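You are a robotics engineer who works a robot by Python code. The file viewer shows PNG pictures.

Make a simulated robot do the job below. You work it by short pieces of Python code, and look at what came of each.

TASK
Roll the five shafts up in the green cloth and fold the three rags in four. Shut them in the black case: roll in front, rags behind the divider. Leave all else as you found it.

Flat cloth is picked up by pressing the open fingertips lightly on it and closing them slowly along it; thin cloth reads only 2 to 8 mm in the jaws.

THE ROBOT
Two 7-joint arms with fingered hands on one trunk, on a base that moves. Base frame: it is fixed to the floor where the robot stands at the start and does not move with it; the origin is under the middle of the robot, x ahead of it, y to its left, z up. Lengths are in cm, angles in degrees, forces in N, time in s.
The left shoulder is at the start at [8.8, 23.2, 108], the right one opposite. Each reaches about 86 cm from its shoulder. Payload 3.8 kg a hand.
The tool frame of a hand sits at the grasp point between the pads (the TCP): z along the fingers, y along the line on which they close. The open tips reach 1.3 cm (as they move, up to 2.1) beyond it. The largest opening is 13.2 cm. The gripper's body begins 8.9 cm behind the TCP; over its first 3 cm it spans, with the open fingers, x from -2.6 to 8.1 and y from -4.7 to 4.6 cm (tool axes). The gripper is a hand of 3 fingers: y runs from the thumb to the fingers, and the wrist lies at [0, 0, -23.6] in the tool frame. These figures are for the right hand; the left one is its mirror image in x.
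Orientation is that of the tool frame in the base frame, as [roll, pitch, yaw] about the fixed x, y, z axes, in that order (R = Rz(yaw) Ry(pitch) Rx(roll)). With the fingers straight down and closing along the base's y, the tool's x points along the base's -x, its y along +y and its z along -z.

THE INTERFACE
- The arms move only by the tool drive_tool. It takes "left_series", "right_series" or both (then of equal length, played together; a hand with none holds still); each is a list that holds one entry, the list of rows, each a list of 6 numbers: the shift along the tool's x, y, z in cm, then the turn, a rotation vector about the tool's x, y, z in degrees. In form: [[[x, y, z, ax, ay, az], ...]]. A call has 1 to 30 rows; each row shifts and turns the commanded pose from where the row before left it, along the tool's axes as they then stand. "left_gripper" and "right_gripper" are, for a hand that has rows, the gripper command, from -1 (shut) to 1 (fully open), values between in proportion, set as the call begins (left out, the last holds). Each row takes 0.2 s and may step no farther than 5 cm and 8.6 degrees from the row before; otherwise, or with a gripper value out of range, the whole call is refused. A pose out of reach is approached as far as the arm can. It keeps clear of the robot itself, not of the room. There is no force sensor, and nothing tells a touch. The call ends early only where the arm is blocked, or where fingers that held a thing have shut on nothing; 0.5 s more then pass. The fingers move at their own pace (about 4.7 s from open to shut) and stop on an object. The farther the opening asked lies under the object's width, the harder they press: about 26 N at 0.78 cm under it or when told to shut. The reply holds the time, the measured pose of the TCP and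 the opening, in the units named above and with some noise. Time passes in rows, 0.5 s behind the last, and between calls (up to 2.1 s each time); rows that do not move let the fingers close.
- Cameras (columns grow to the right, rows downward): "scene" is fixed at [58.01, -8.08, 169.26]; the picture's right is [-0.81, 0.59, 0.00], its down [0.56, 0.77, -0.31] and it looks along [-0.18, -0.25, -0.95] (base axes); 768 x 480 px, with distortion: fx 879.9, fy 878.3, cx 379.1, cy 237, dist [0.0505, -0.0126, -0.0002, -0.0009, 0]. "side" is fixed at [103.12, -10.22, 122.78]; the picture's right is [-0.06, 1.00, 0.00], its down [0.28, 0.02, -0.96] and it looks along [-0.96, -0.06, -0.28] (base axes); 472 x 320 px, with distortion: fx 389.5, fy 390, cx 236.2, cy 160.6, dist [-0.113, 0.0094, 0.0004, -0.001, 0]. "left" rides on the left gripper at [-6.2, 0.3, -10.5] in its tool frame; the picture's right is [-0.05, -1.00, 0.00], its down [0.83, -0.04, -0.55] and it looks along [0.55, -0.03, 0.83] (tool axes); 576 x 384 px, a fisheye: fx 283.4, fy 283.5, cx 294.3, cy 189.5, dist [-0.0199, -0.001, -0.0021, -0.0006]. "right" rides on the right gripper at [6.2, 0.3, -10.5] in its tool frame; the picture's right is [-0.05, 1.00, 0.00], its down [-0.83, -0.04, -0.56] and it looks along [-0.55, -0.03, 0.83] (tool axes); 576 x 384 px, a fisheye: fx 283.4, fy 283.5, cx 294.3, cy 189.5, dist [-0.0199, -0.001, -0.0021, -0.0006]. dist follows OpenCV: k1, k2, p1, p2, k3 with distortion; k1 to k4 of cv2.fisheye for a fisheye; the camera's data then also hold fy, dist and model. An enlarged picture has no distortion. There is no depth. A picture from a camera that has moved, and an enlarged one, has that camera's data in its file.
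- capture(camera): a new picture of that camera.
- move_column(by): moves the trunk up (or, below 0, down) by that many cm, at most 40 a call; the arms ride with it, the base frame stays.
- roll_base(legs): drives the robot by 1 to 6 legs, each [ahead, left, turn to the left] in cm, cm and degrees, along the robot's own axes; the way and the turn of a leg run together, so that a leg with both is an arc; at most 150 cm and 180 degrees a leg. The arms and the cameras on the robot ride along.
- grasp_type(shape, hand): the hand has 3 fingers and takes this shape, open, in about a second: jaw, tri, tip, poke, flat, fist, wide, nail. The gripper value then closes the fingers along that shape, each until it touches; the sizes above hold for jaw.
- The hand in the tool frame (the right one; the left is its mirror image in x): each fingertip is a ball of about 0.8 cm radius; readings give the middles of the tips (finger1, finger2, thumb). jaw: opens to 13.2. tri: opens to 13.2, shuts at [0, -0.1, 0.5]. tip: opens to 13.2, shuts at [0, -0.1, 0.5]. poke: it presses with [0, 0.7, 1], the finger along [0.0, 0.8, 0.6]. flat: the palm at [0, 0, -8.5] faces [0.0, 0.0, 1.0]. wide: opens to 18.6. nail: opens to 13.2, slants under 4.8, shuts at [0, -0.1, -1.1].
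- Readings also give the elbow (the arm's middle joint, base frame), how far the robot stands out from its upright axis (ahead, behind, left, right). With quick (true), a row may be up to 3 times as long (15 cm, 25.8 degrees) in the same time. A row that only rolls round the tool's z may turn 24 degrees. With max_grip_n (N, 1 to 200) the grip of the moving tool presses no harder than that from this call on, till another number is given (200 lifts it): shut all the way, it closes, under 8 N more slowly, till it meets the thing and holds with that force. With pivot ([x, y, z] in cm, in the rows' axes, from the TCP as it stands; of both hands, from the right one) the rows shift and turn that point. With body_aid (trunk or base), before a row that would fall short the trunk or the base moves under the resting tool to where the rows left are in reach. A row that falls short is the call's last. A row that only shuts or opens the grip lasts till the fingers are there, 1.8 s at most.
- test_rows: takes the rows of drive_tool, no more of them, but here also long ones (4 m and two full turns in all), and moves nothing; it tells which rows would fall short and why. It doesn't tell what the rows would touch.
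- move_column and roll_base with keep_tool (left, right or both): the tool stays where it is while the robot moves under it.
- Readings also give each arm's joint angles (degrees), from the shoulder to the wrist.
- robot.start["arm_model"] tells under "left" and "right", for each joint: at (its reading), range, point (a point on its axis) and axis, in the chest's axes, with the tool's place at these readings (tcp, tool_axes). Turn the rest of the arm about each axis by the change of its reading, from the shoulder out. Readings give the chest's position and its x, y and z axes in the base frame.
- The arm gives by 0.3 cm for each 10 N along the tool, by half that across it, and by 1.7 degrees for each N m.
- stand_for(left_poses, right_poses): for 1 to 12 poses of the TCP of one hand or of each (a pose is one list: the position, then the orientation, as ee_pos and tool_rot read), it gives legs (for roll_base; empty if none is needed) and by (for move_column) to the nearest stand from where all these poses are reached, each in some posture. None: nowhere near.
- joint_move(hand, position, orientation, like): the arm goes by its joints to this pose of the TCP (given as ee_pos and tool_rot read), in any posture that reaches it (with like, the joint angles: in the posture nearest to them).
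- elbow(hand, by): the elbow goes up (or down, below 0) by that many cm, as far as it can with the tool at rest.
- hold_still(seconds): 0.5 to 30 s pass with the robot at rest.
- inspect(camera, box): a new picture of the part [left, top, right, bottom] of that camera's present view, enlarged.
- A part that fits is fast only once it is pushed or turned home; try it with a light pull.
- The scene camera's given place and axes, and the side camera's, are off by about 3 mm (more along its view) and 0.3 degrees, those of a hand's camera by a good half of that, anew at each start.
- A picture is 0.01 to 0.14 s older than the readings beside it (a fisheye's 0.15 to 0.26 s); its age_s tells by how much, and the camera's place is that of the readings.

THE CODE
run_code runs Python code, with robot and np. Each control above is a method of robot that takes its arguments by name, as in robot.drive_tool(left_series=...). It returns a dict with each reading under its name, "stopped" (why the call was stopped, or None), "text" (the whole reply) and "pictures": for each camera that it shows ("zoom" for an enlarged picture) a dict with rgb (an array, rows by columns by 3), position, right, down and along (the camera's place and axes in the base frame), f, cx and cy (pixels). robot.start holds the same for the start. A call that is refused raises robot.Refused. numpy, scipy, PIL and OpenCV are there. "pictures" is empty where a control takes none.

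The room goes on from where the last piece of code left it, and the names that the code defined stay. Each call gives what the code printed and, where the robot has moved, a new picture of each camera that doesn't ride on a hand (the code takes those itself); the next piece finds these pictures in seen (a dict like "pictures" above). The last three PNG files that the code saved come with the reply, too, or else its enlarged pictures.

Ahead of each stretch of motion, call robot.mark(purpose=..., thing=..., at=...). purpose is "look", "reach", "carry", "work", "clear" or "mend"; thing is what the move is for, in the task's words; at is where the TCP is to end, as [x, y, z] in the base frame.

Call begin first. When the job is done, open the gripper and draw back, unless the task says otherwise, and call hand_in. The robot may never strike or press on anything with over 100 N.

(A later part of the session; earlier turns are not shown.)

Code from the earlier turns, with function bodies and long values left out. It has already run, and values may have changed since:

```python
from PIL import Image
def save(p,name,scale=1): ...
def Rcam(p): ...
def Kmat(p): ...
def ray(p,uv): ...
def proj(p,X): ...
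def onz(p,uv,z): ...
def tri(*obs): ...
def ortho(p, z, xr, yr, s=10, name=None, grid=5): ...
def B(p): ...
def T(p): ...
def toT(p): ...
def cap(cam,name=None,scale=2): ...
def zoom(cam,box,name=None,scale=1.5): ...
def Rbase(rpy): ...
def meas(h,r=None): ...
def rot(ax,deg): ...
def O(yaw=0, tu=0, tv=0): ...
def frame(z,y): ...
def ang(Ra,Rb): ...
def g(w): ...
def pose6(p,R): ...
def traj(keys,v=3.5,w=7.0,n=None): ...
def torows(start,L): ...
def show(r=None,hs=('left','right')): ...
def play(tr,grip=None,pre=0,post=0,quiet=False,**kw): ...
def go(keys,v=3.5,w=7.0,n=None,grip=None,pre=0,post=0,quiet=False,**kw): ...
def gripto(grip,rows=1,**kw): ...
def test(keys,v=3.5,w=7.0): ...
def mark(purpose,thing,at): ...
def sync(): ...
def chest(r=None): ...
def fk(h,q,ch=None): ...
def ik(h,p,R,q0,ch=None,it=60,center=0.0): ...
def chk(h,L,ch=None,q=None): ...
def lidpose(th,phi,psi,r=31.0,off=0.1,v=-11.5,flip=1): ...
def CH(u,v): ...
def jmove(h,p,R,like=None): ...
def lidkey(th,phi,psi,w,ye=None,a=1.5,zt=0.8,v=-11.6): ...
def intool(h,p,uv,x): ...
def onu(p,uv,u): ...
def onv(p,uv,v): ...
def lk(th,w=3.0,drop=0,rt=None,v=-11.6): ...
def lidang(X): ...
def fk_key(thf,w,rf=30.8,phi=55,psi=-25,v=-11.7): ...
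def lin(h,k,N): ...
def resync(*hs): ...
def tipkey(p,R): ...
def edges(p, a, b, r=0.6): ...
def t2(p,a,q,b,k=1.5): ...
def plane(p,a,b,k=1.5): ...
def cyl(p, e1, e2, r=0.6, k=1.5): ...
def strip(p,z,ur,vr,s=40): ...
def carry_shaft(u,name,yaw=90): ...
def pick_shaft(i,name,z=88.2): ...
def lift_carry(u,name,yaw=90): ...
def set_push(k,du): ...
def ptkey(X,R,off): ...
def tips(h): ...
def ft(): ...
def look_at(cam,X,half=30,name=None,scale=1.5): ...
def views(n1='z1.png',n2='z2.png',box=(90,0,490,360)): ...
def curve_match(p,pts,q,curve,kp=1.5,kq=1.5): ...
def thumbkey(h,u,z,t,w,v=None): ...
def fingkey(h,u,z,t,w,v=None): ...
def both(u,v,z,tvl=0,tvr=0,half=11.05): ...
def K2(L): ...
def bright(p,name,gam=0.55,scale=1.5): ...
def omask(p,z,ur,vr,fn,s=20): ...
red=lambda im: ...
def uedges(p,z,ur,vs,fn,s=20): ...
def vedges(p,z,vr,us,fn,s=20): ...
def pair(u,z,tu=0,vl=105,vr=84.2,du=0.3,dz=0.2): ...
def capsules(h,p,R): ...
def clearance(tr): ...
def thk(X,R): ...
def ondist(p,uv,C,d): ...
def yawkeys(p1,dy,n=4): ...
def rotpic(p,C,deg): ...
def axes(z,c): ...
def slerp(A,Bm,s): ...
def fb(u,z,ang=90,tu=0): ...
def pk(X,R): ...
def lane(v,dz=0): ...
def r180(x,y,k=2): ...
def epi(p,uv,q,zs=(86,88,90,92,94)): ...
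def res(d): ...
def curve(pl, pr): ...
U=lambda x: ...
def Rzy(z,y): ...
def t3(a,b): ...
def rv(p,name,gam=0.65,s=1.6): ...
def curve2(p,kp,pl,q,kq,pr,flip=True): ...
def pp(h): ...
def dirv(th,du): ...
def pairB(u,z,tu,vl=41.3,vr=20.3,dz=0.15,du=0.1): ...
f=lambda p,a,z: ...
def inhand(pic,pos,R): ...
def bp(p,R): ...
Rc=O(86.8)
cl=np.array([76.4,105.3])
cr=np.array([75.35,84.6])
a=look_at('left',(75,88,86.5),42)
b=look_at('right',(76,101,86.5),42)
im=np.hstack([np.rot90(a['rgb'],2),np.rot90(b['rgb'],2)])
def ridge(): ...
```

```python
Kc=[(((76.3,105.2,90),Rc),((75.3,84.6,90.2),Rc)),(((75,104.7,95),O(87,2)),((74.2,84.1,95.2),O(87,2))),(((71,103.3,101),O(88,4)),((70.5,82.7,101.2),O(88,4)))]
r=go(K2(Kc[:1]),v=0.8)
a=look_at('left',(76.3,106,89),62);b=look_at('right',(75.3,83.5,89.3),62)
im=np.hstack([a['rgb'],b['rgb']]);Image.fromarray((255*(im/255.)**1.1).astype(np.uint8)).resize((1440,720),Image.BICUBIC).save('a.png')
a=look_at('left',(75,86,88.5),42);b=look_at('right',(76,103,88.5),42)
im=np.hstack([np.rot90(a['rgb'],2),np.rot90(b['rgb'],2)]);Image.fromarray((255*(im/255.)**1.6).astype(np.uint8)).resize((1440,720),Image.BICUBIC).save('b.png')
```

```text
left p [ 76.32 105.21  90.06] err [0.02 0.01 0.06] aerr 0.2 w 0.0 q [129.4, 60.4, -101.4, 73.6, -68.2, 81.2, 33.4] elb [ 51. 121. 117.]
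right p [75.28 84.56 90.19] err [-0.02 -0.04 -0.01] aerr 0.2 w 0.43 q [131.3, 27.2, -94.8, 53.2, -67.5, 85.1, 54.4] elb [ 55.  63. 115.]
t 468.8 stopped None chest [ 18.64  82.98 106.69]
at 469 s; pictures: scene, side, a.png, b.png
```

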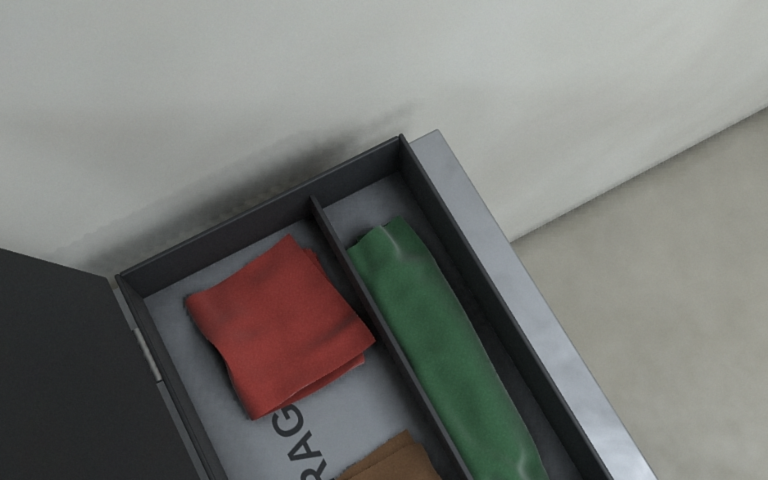

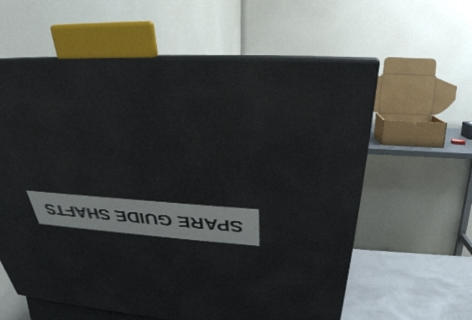

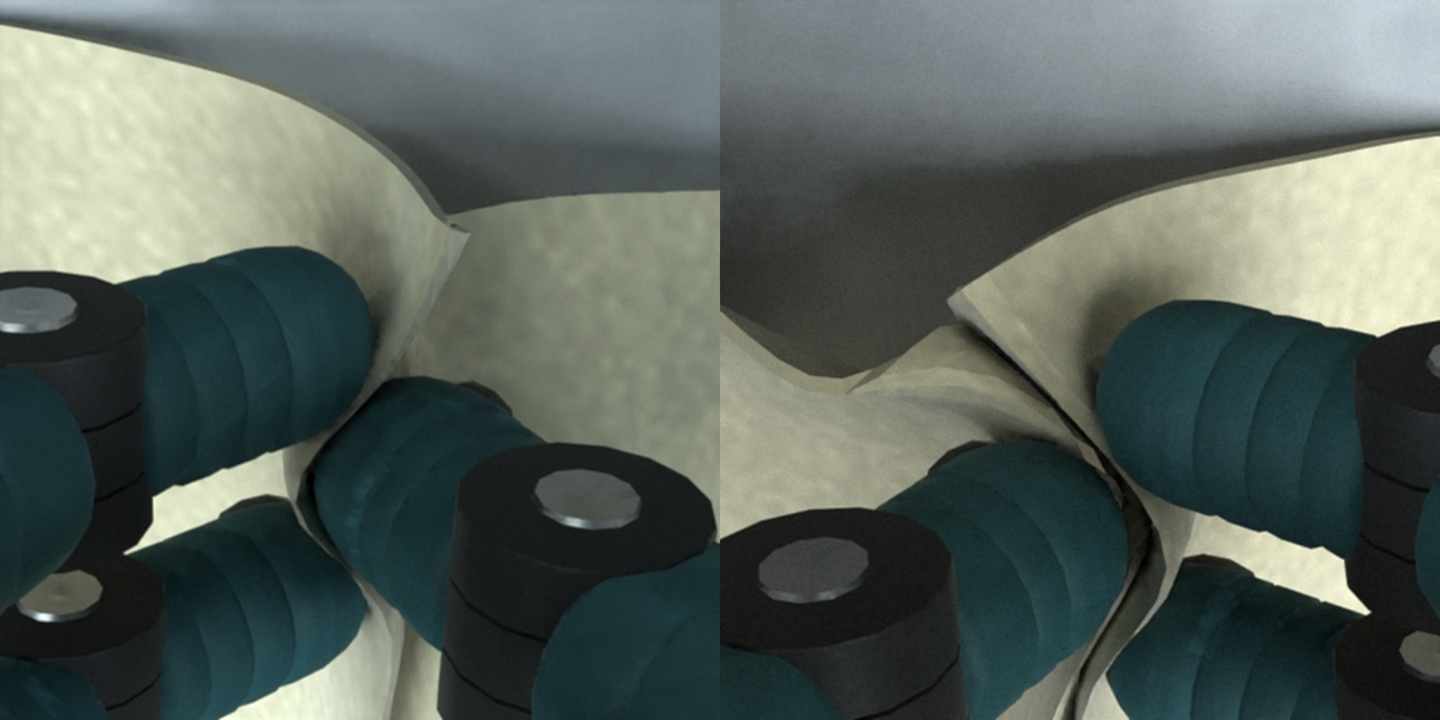

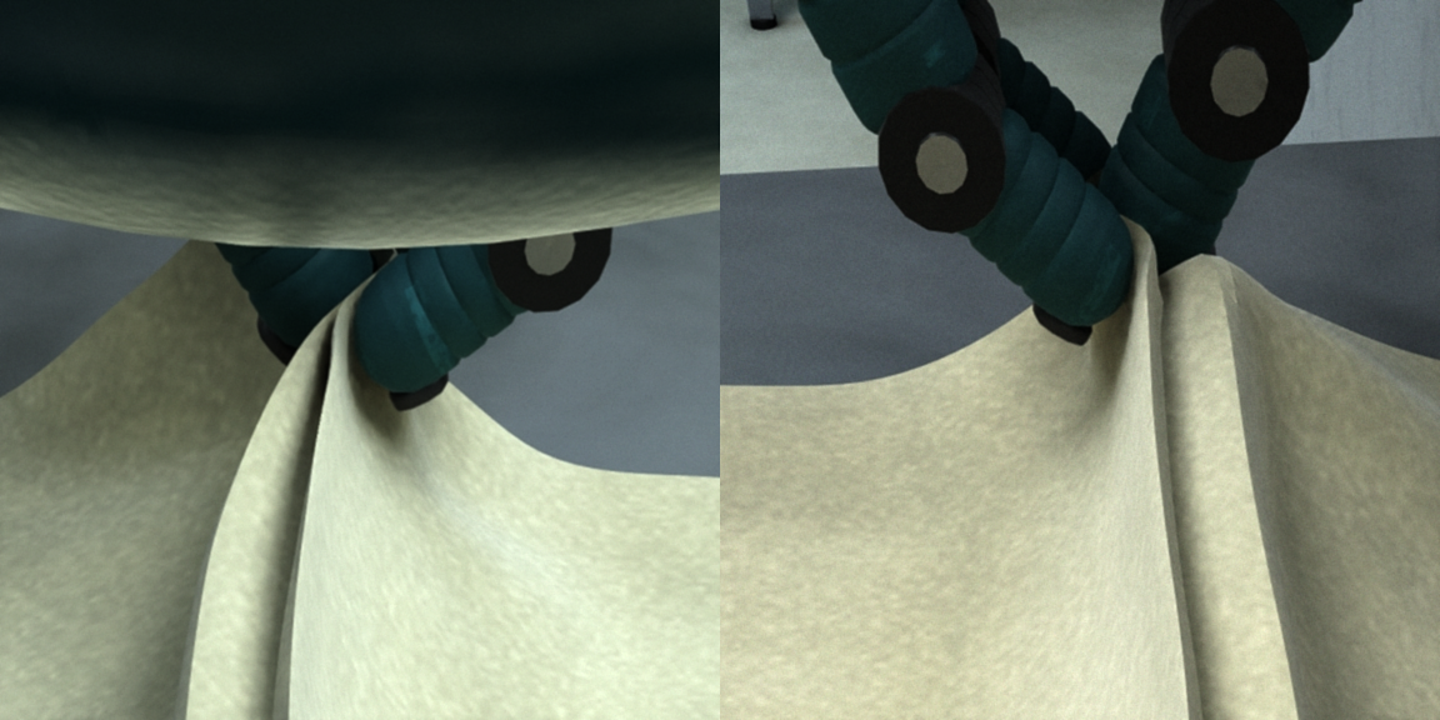

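```python
mark('mend','cream rag',(66,85.5,87.3))
r=go({'left':[((*cl,87.5),Rc)],'right':[((*cr,87.7),Rc)]},n=[3],quiet=True)
r=go({'left':[((*cl,87.35),Rc),((76.4,105.3,87.4),Rc),((75.2,105.4,91),Rc),((67.5,106.3,92.5),Rc)],
      'right':[((*cr,87.55),Rc),((75.35,84.6,87.6),Rc),((74.2,84.7,91),Rc),((65.8,85.6,92.5),Rc)]},n=[1,4,2,4],grip={'left':2.6,'right':2.6})
ps1=cap('left');ps2=cap('right')
i1=ortho(ps1,85.9,(58,94),(76,114),15);i2=ortho(ps2,86.4,(58,94),(76,114),15)
Image.fromarray(np.hstack([i1,i2])).save('c.png')
a=zoom('left',[60,0,520,300]);b=zoom('right',[60,0,520,300]);Image.fromarray(np.hstack([a['rgb'],b['rgb']])).resize((1440,720),Image.BICUBIC).save('b.png')
```

```text
left p [ 67.46 106.29  92.55] err [-0.04 -0.01  0.05] aerr 0.3 w 2.7 q [135.7, 74.5, -102.2, 99.0, -69.3, 81.0, 45.2] elb [ 46. 126. 120.]
right p [65.78 85.55 92.52] err [-0.02 -0.05  0.02] aerr 0.2 w 2.66 q [136.6, 36.8, -93.3, 82.5, -66.8, 81.5, 74.1] elb [ 53.  59. 119.]
t 472.6 stopped None chest [ 18.64  82.96 106.69]
at 473 s; pictures: scene, side, c.png, b.png
```

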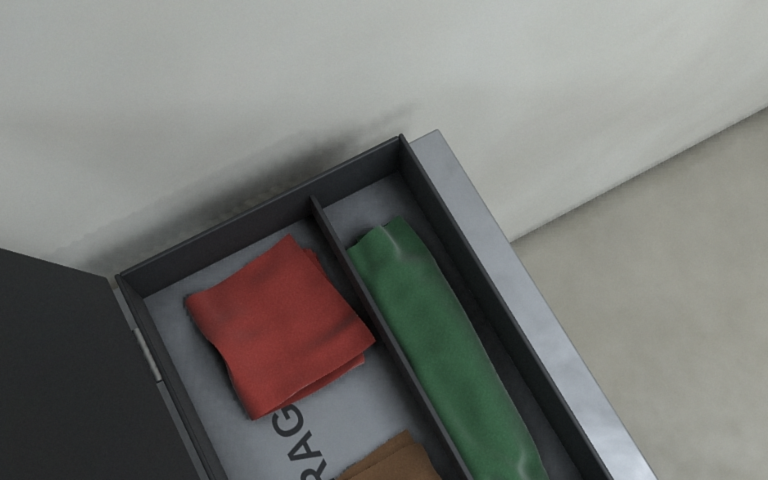

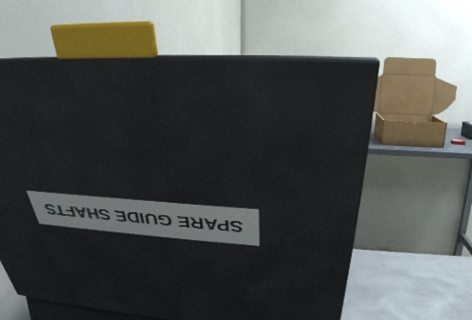

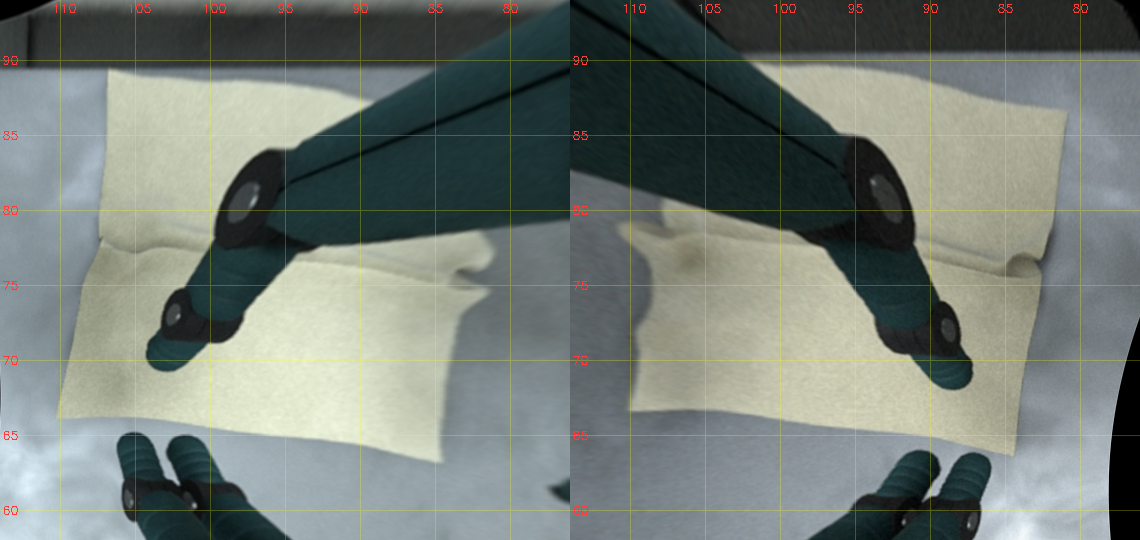

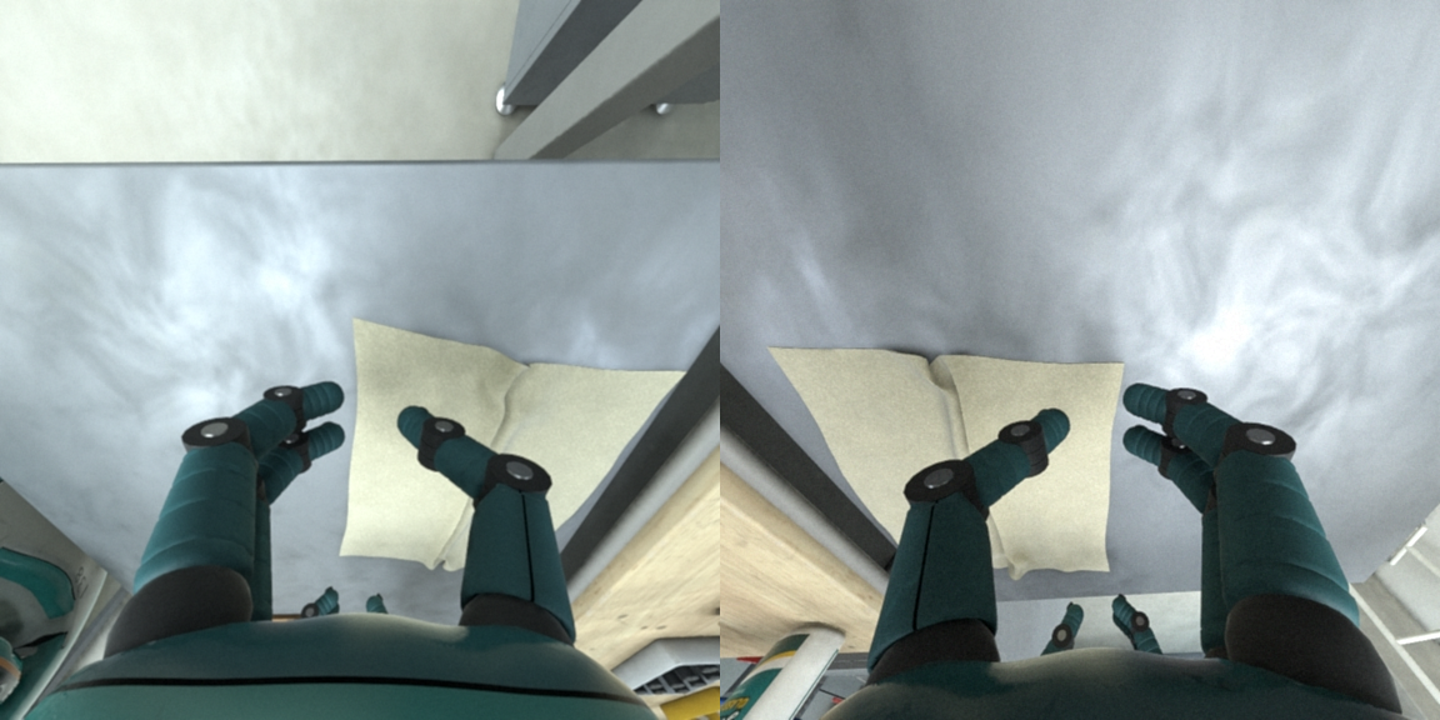

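```python
Rc=O(84);cl=np.array([68.65,107.3]);cr=np.array([66.4,86.6])
mark('reach','cream rag',(*cr,87.3))
r=go({'left':[((*cl,88.4),Rc),((*cl,87.1),Rc)],'right':[((*cr,88.6),Rc),((*cr,87.3),Rc)]},n=[3,2])
def ridge2():
    pl_,pr_=pp('left'),pp('right')
    a=look_at('left',pl_+[0,.5,0],70);b=look_at('right',pr_-[0,.5,0],70)
    im=np.hstack([a['rgb'],b['rgb']]);Image.fromarray((255*(im/255.)**1.1).astype(np.uint8)).resize((1440,720),Image.BICUBIC).save('a.png')
    a=look_at('left',pr_+[0,1,-.3],42);b=look_at('right',pl_-[0,1,.3],42)
    im=np.hstack([np.rot90(a['rgb'],2),np.rot90(b['rgb'],2)]);Image.fromarray((255*(im/255.)**1.4).astype(np.uint8)).resize((1440,720),Image.BICUBIC).save('b.png')
ridge2()
```

```text
left p [ 68.59 107.29  87.29] err [-0.06 -0.01  0.19] aerr 0.3 w 2.74 q [129.2, 73.2, -103.0, 97.4, -72.8, 75.7, 40.7] elb [ 47. 127. 117.]
right p [66.38 86.55 87.45] err [-0.02 -0.05  0.15] aerr 0.2 w 2.66 q [132.4, 33.5, -95.4, 80.7, -69.8, 77.2, 77.1] elb [ 54.  60. 117.]
t 474.0 stopped None chest [ 18.59  82.97 106.71]
at 474 s; pictures: scene, side, a.png, b.png
```

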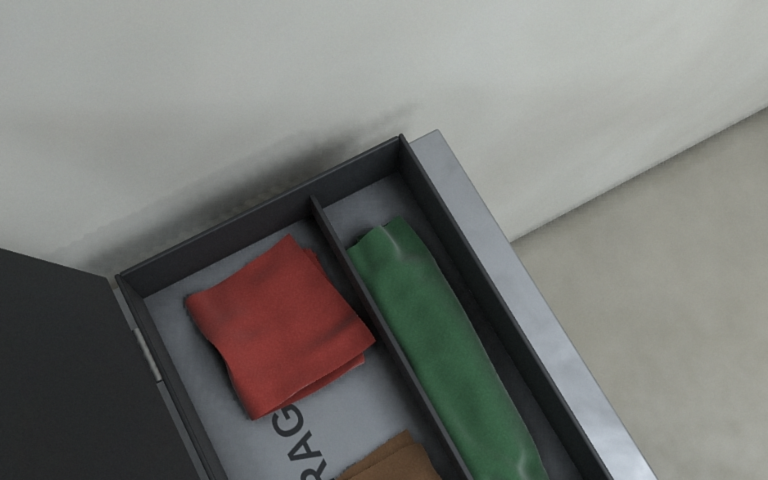

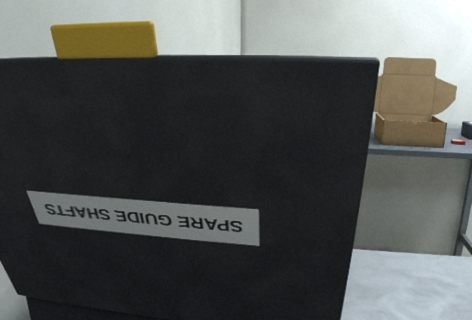

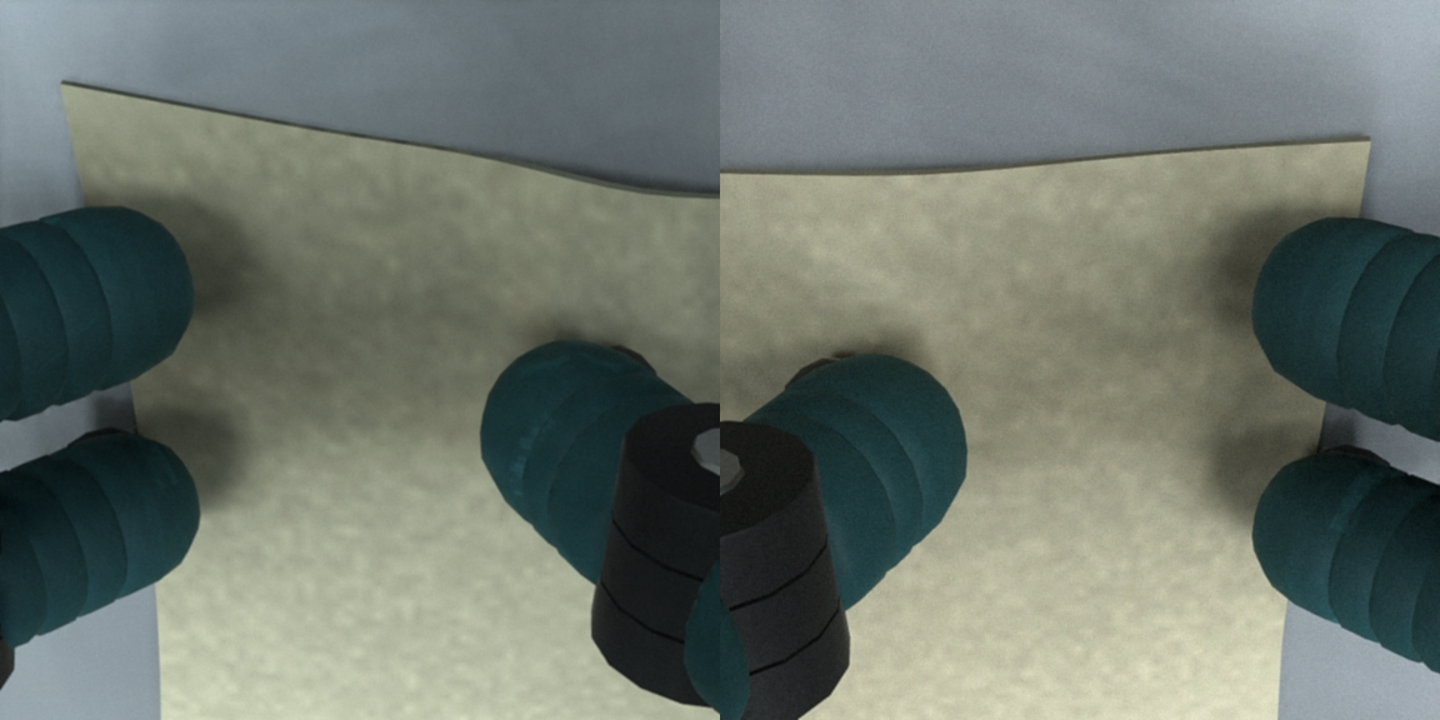

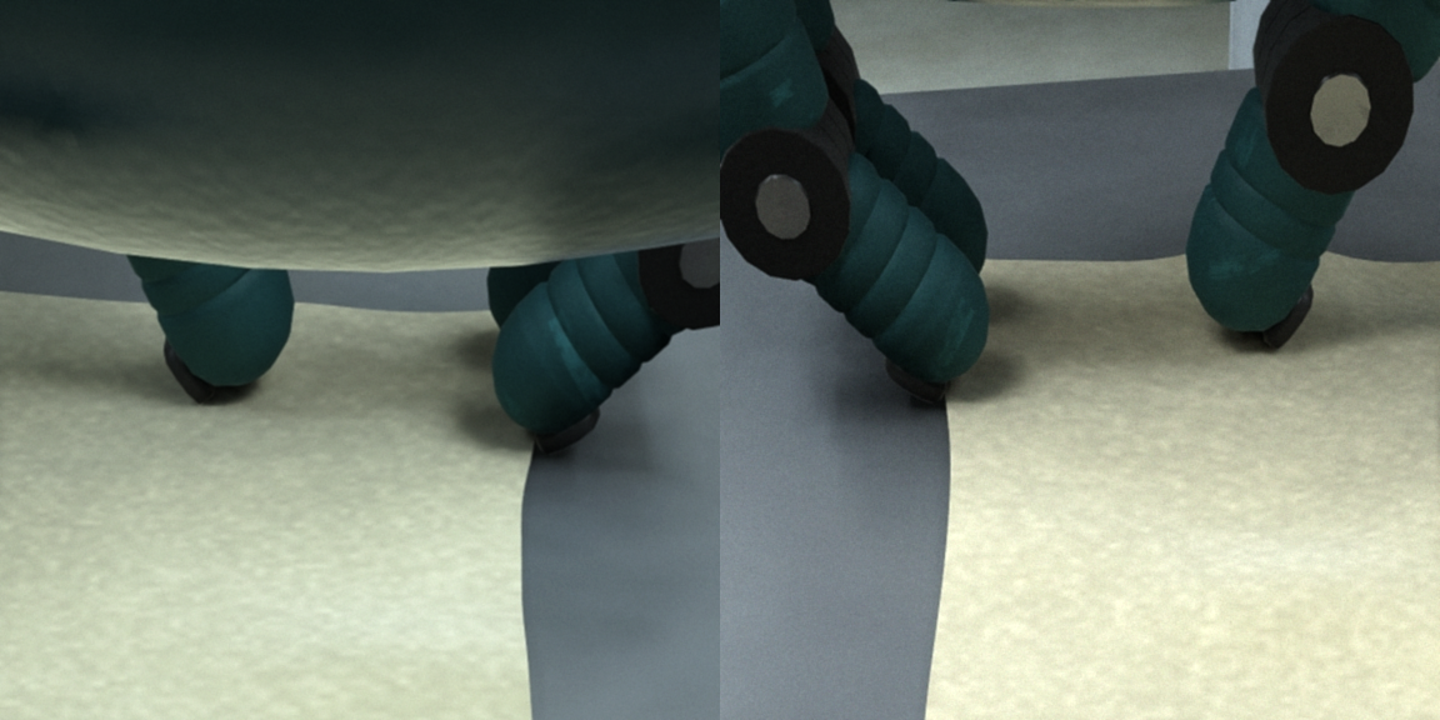

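```python
r=gripto({'left':0,'right':0},rows=8,max_grip_n=6)
ridge2()
```

```text
left p [ 68.7  107.18  87.38] err [ 0.05 -0.12  0.28] aerr 0.3 w 0.0 q [129.3, 73.2, -102.9, 97.5, -72.9, 75.6, 40.9] elb [ 47. 127. 117.]
right p [66.41 86.63 87.59] err [0.01 0.03 0.29] aerr 0.1 w 0.0 q [132.5, 33.5, -95.3, 80.7, -69.8, 77.2, 77.2] elb [ 54.  60. 117.]
t 477.6 stopped None chest [ 18.59  82.96 106.7 ]
at 478 s; pictures: scene, side, a.png, b.png
```

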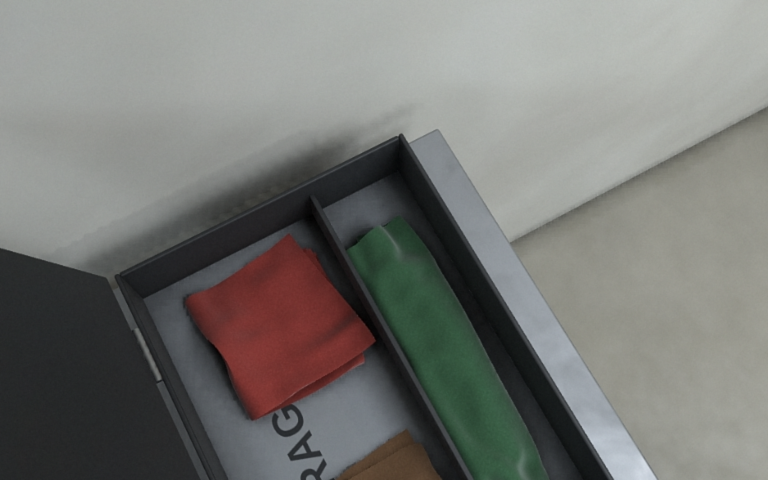

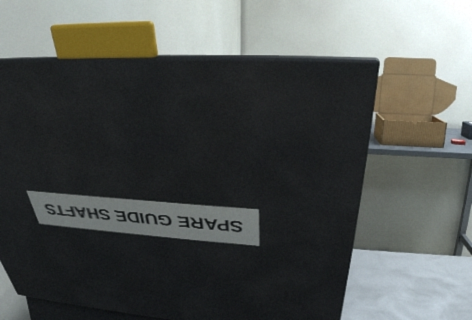

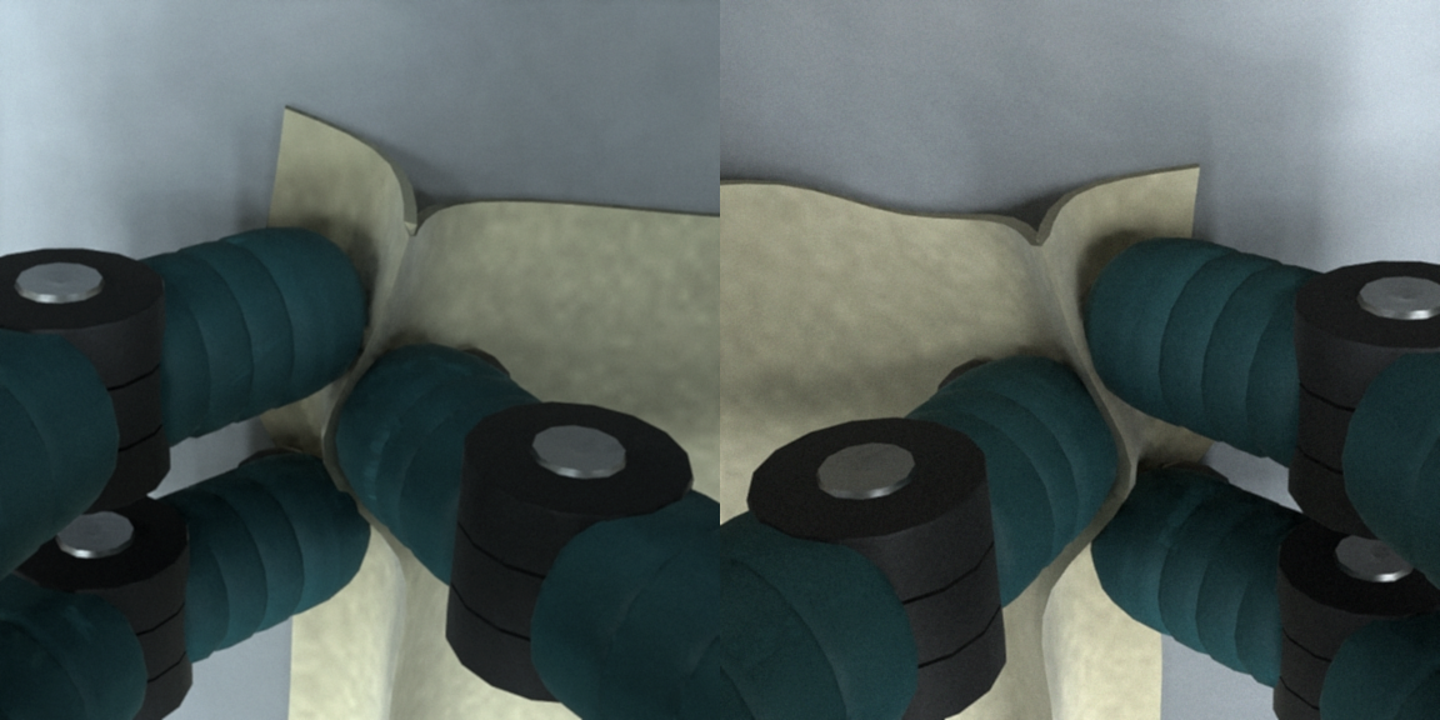

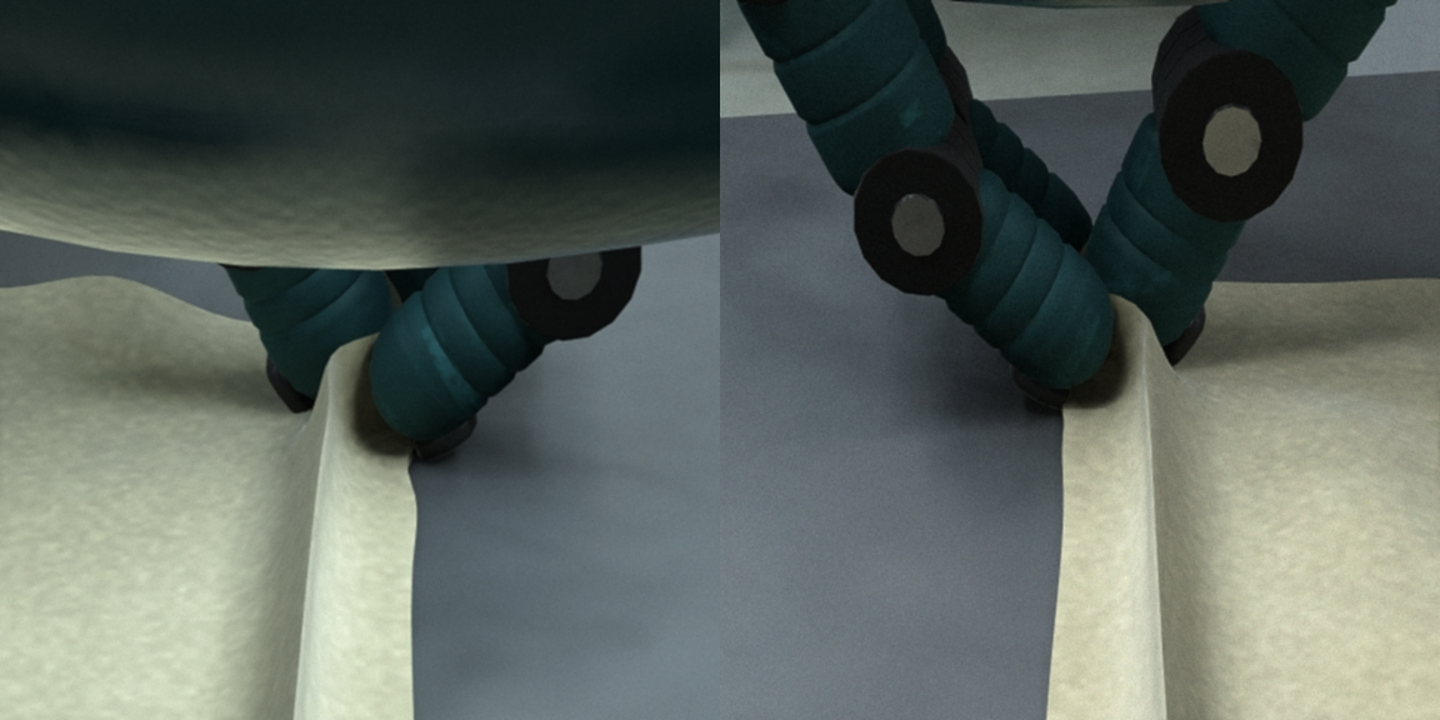

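```python
def pairC(u,z,tu,vl,yaw=0,L=20.8,dz=0.2):
    # u: middle of the pinch line; yaw: its turn from square
    d=rot('z',yaw)@np.array([0,1,0.]);c=np.array([u,vl-L/2,z]);R=rot('z',yaw)@O(90,tu)
    return pk(c+d*L/2,R),pk(c-d*L/2+[0,0,dz],R)
print(pp('left'),pp('right'))
C1=[pairC(66.5,88.3,2,107.3,-6),pairC(62.5,90.5,9,106.8,-4.5),pairC(56.5,93.3,9,105.6,-2),pairC(52,95.6,2,104.6,0)]
C2=[pairC(53.5,96.2,-5,104.6),pairC(58,95.7,-14,104.6),pairC(62,93,-23,104.6),pairC(64.6,90.2,-29,104.6),pairC(65.7,88.4,-32,104.6),pairC(69.5,89.5,-29,104.6)]
k=K2(C1+C2);chk('left',k['left']);chk('right',k['right']);r=test(k,1.6,6)
```

```text
[ 68.65 107.3   86.6 ] [66.4 86.6 86.8]
left [ 67.57 107.24  88.8 ] [118.  77. -84. 102. -79.  83.  45.] e 0.0 elb [ 46. 129. 115.]
left [ 63.24 106.77  90.99] [116.  85. -78. 119. -84.  82.  57.] e 0.0 elb [ 42. 132. 115.]
left [ 56.78 105.6   93.79] [119.  89. -73. 131. -79.  86.  68.] e 0.0 elb [ 40. 133. 116.]
left [ 51.98 104.6   96.1 ] [124.  89. -72. 133. -68.  91.  73.] e 0.0 elb [ 40. 132. 117.]
left [ 53.54 104.6   96.7 ] [127.  85. -77. 124. -63.  94.  68.] e 0.0 elb [ 42. 131. 118.]
left [ 58.12 104.6   96.19] [130.  77. -87. 106. -59.  97.  57.] e 0.0 elb [ 45. 128. 118.]
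left [ 62.2  104.6   93.46] [129.  68. -96.  88. -55. 100.  46.] e 0.0 elb [ 49. 124. 118.]
left [ 64.84 104.6   90.64] [ 127.   60. -101.   74.  -52.  102.   38.] e 0.0 elb [ 51. 120. 116.]
left [ 65.96 104.6   88.82] [ 125.   55. -103.   66.  -50.  104.   34.] e 0.0 elb [ 53. 118. 115.]
left [ 69.74 104.6   89.94] [ 126.   50. -104.   54.  -51.  106.   28.] e 0.0 elb [ 54. 116. 114.]
right [65.4  86.56 89.  ] [130.  35. -88.  85. -76.  82.  82.] e 0.0 elb [ 55.  59. 116.]
right [61.61 86.04 91.19] [132.  39. -86. 100. -82.  83.  93.] e 0.0 elb [ 54.  57. 118.]
right [56.06 84.81 93.99] [136.  43. -82. 112. -78.  84.  99.] e 0.0 elb [ 53.  55. 120.]
right [51.98 83.8  96.3 ] [137.  45. -79. 114. -69.  86.  97.] e 0.0 elb [ 52.  54. 121.]
right [53.54 83.8  96.9 ] [136.  45. -81. 105. -62.  87.  89.] e 0.0 elb [ 52.  54. 121.]
right [58.12 83.8  96.39] [135.  41. -86.  88. -55.  91.  74.] e 0.0 elb [ 53.  56. 120.]
right [62.2  83.8  93.66] [133.  34. -93.  69. -48.  96.  60.] e 0.0 elb [ 54.  59. 117.]
right [64.84 83.8  90.84] [130.  26. -97.  51. -45. 102.  50.] e 0.0 elb [ 55.  63. 114.]
right [65.96 83.8  89.02] [127.  21. -99.  39. -44. 106.  44.] e 0.0 elb [ 55.  66. 112.]
right [69.74 83.8  90.14] [126.   8. -94.   9. -55. 115.  30.] e 0.7 elb [ 54.  70. 110.]
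26 rows: right hand would fall short: row 26 (row 26: joint 6 at its end (1 is at the shoulder); short by 0.9 cm and 1.0 degrees; no clear posture reaches the last pose from here; it does with the base 10.0 cm ahead and 0.0 to the left; it does with the tool turned by [-2.0, -15.0, 0.0] degrees about the base axes; with body_aid the robot looks for a place from which the rows are in reach)
left fingertips at the last pose, as now bent (base frame): [[82.0, 95.9, 89.7], [81.9, 93.5, 89.6], [83.2, 94.6, 89.1]]
right fingertips at the last pose, as now bent (base frame): [[79.0, 72.9, 89.9], [79.4, 75.3, 89.9], [80.6, 73.9, 89.3]]
at 478 s; pictures: scene, side
```

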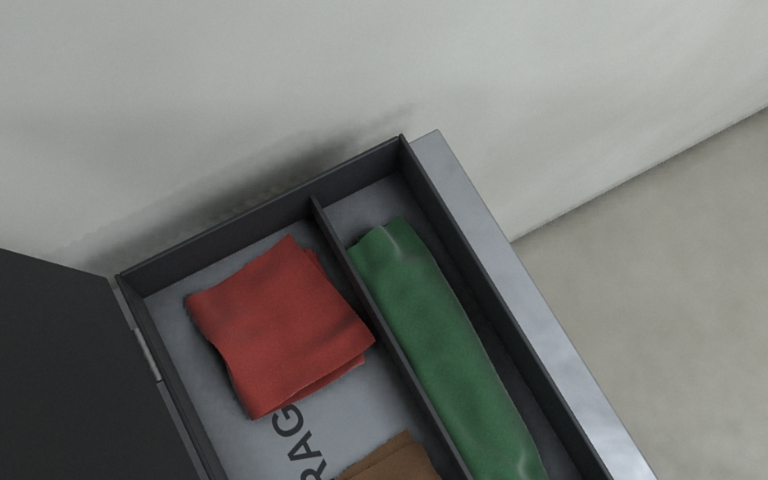

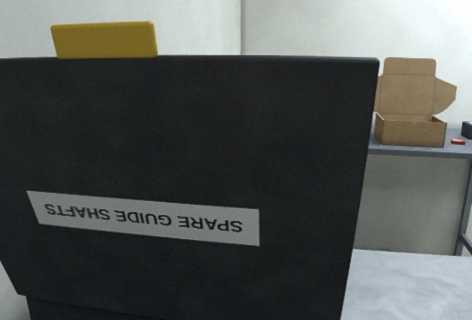

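```python
C1=[pairC(66.3,88.1,2,107.3,-6),pairC(62,90,8,106.5,-4.5),pairC(55.5,92.5,6,104.8,-2),pairC(49,95.3,-3,103.3,0)]
k=K2(C1);chk('left',k['left']);r=test(k,1.6,6)
if 'every row' in r['text']:
    mark('work','cream rag',C1[-1][1][0])
    r=go(k,v=[0.8,1.4,1.7,1.5],w=6,post=1)
    ps1=cap('left');ps2=cap('right')
    i1=ortho(ps1,85.9,(42,78),(74,112),15);i2=ortho(ps2,86.4,(42,78),(74,112),15)
    Image.fromarray(np.hstack([i1,i2])).save('c.png')
    a=zoom('left',[60,0,520,300]);b=zoom('right',[60,0,520,300]);Image.fromarray(np.hstack([a['rgb'],b['rgb']])).resize((1600,800),Image.BICUBIC).save('b.png')
```

```text
left [ 67.37 107.24  88.6 ] [118.  77. -84. 103. -80.  83.  45.] e 0.0 elb [ 46. 129. 114.]
left [ 62.75 106.47  90.5 ] [116.  84. -78. 119. -84.  82.  57.] e 0.0 elb [ 43. 131. 115.]
left [ 55.81 104.8   93.  ] [119.  87. -74. 131. -77.  87.  69.] e 0.0 elb [ 41. 132. 116.]
left [ 49.03 103.3   95.8 ] [125.  87. -72. 135. -63.  92.  77.] e 0.0 elb [ 41. 132. 118.]
14 rows: every row is in reach
left fingertips at the last pose, as now bent (base frame): [[61.5, 97.3, 95.2], [61.4, 94.9, 95.2], [62.9, 95.9, 95.2]]
right fingertips at the last pose, as now bent (base frame): [[58.5, 74.3, 95.4], [58.9, 76.6, 95.4], [60.1, 75.3, 95.5]]
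left p [ 49.03 103.26  95.82] err [ 0.   -0.04  0.02] aerr 0.2 w 0.0 q [146.9, 87.9, -98.4, 135.0, -61.2, 83.4, 72.9] elb [ 39. 131. 122.]
right p [49.03 82.45 95.98] err [ 0.   -0.05 -0.02] aerr 0.2 w 0.0 q [145.0, 48.8, -88.7, 117.7, -59.1, 77.2, 94.2] elb [ 50.  53. 125.]
t 481.5 stopped None chest [ 18.67  82.98 106.68]
at 481 s; pictures: scene, side, c.png, b.png
```

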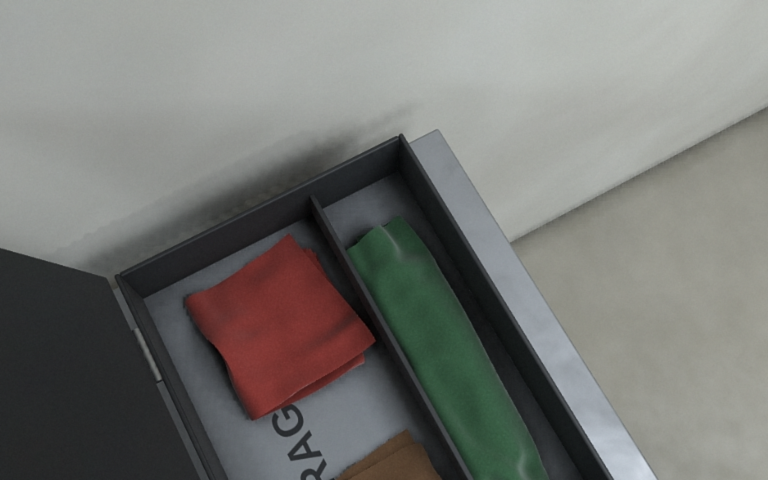

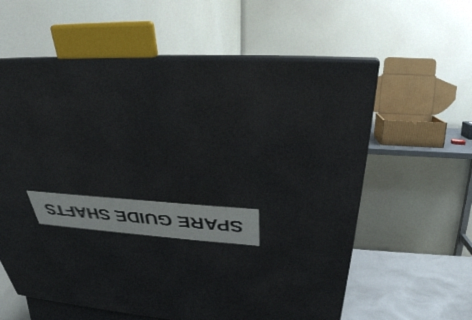

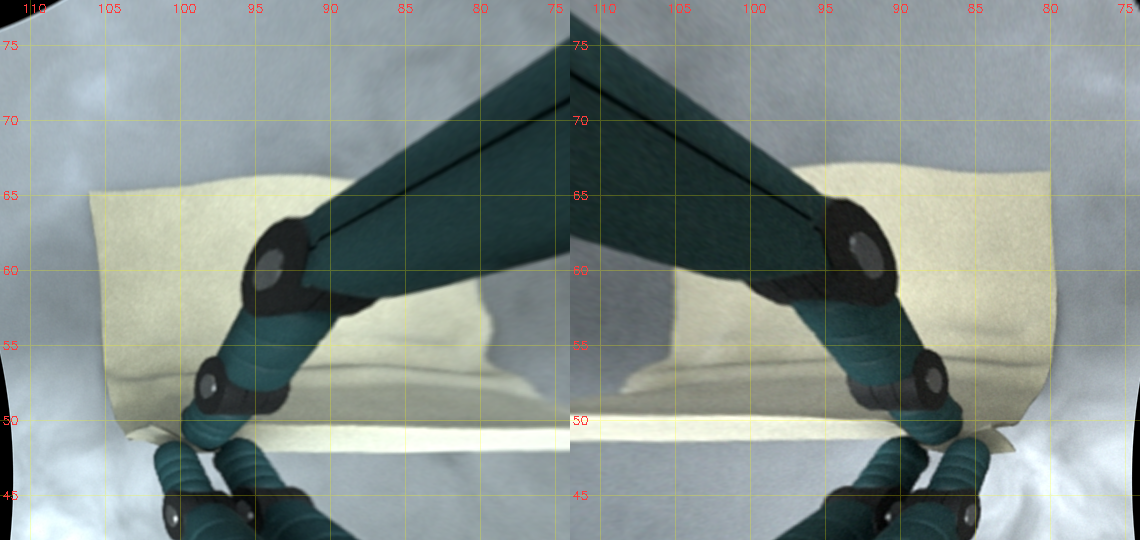

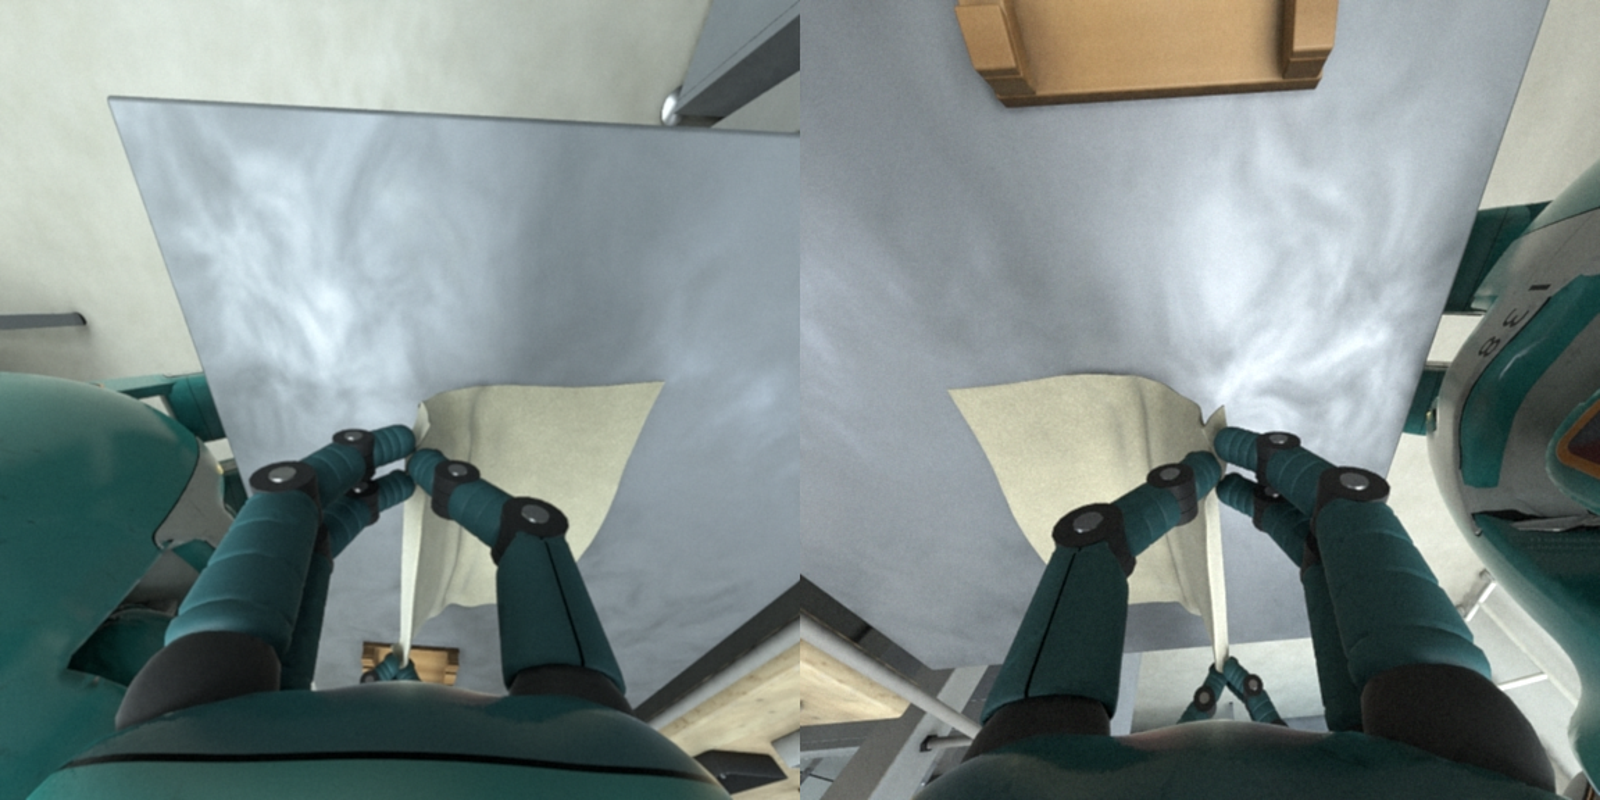

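```python
a=look_at('left',(53,80,90),60);b=look_at('right',(53,105,90),60)
im=np.hstack([np.rot90(a['rgb'],2),np.rot90(b['rgb'],2)]);Image.fromarray((255*(im/255.)**1.4).astype(np.uint8)).resize((1600,800),Image.BICUBIC).save('b.png')
a=look_at('left',(53,104,89),70);b=look_at('right',(53,81,89),70)
im=np.hstack([a['rgb'],b['rgb']]);Image.fromarray((255*(im/255.)**1.4).astype(np.uint8)).resize((1600,800),Image.BICUBIC).save('a.png')
```

```text
at 481 s; pictures: b.png, a.png
```

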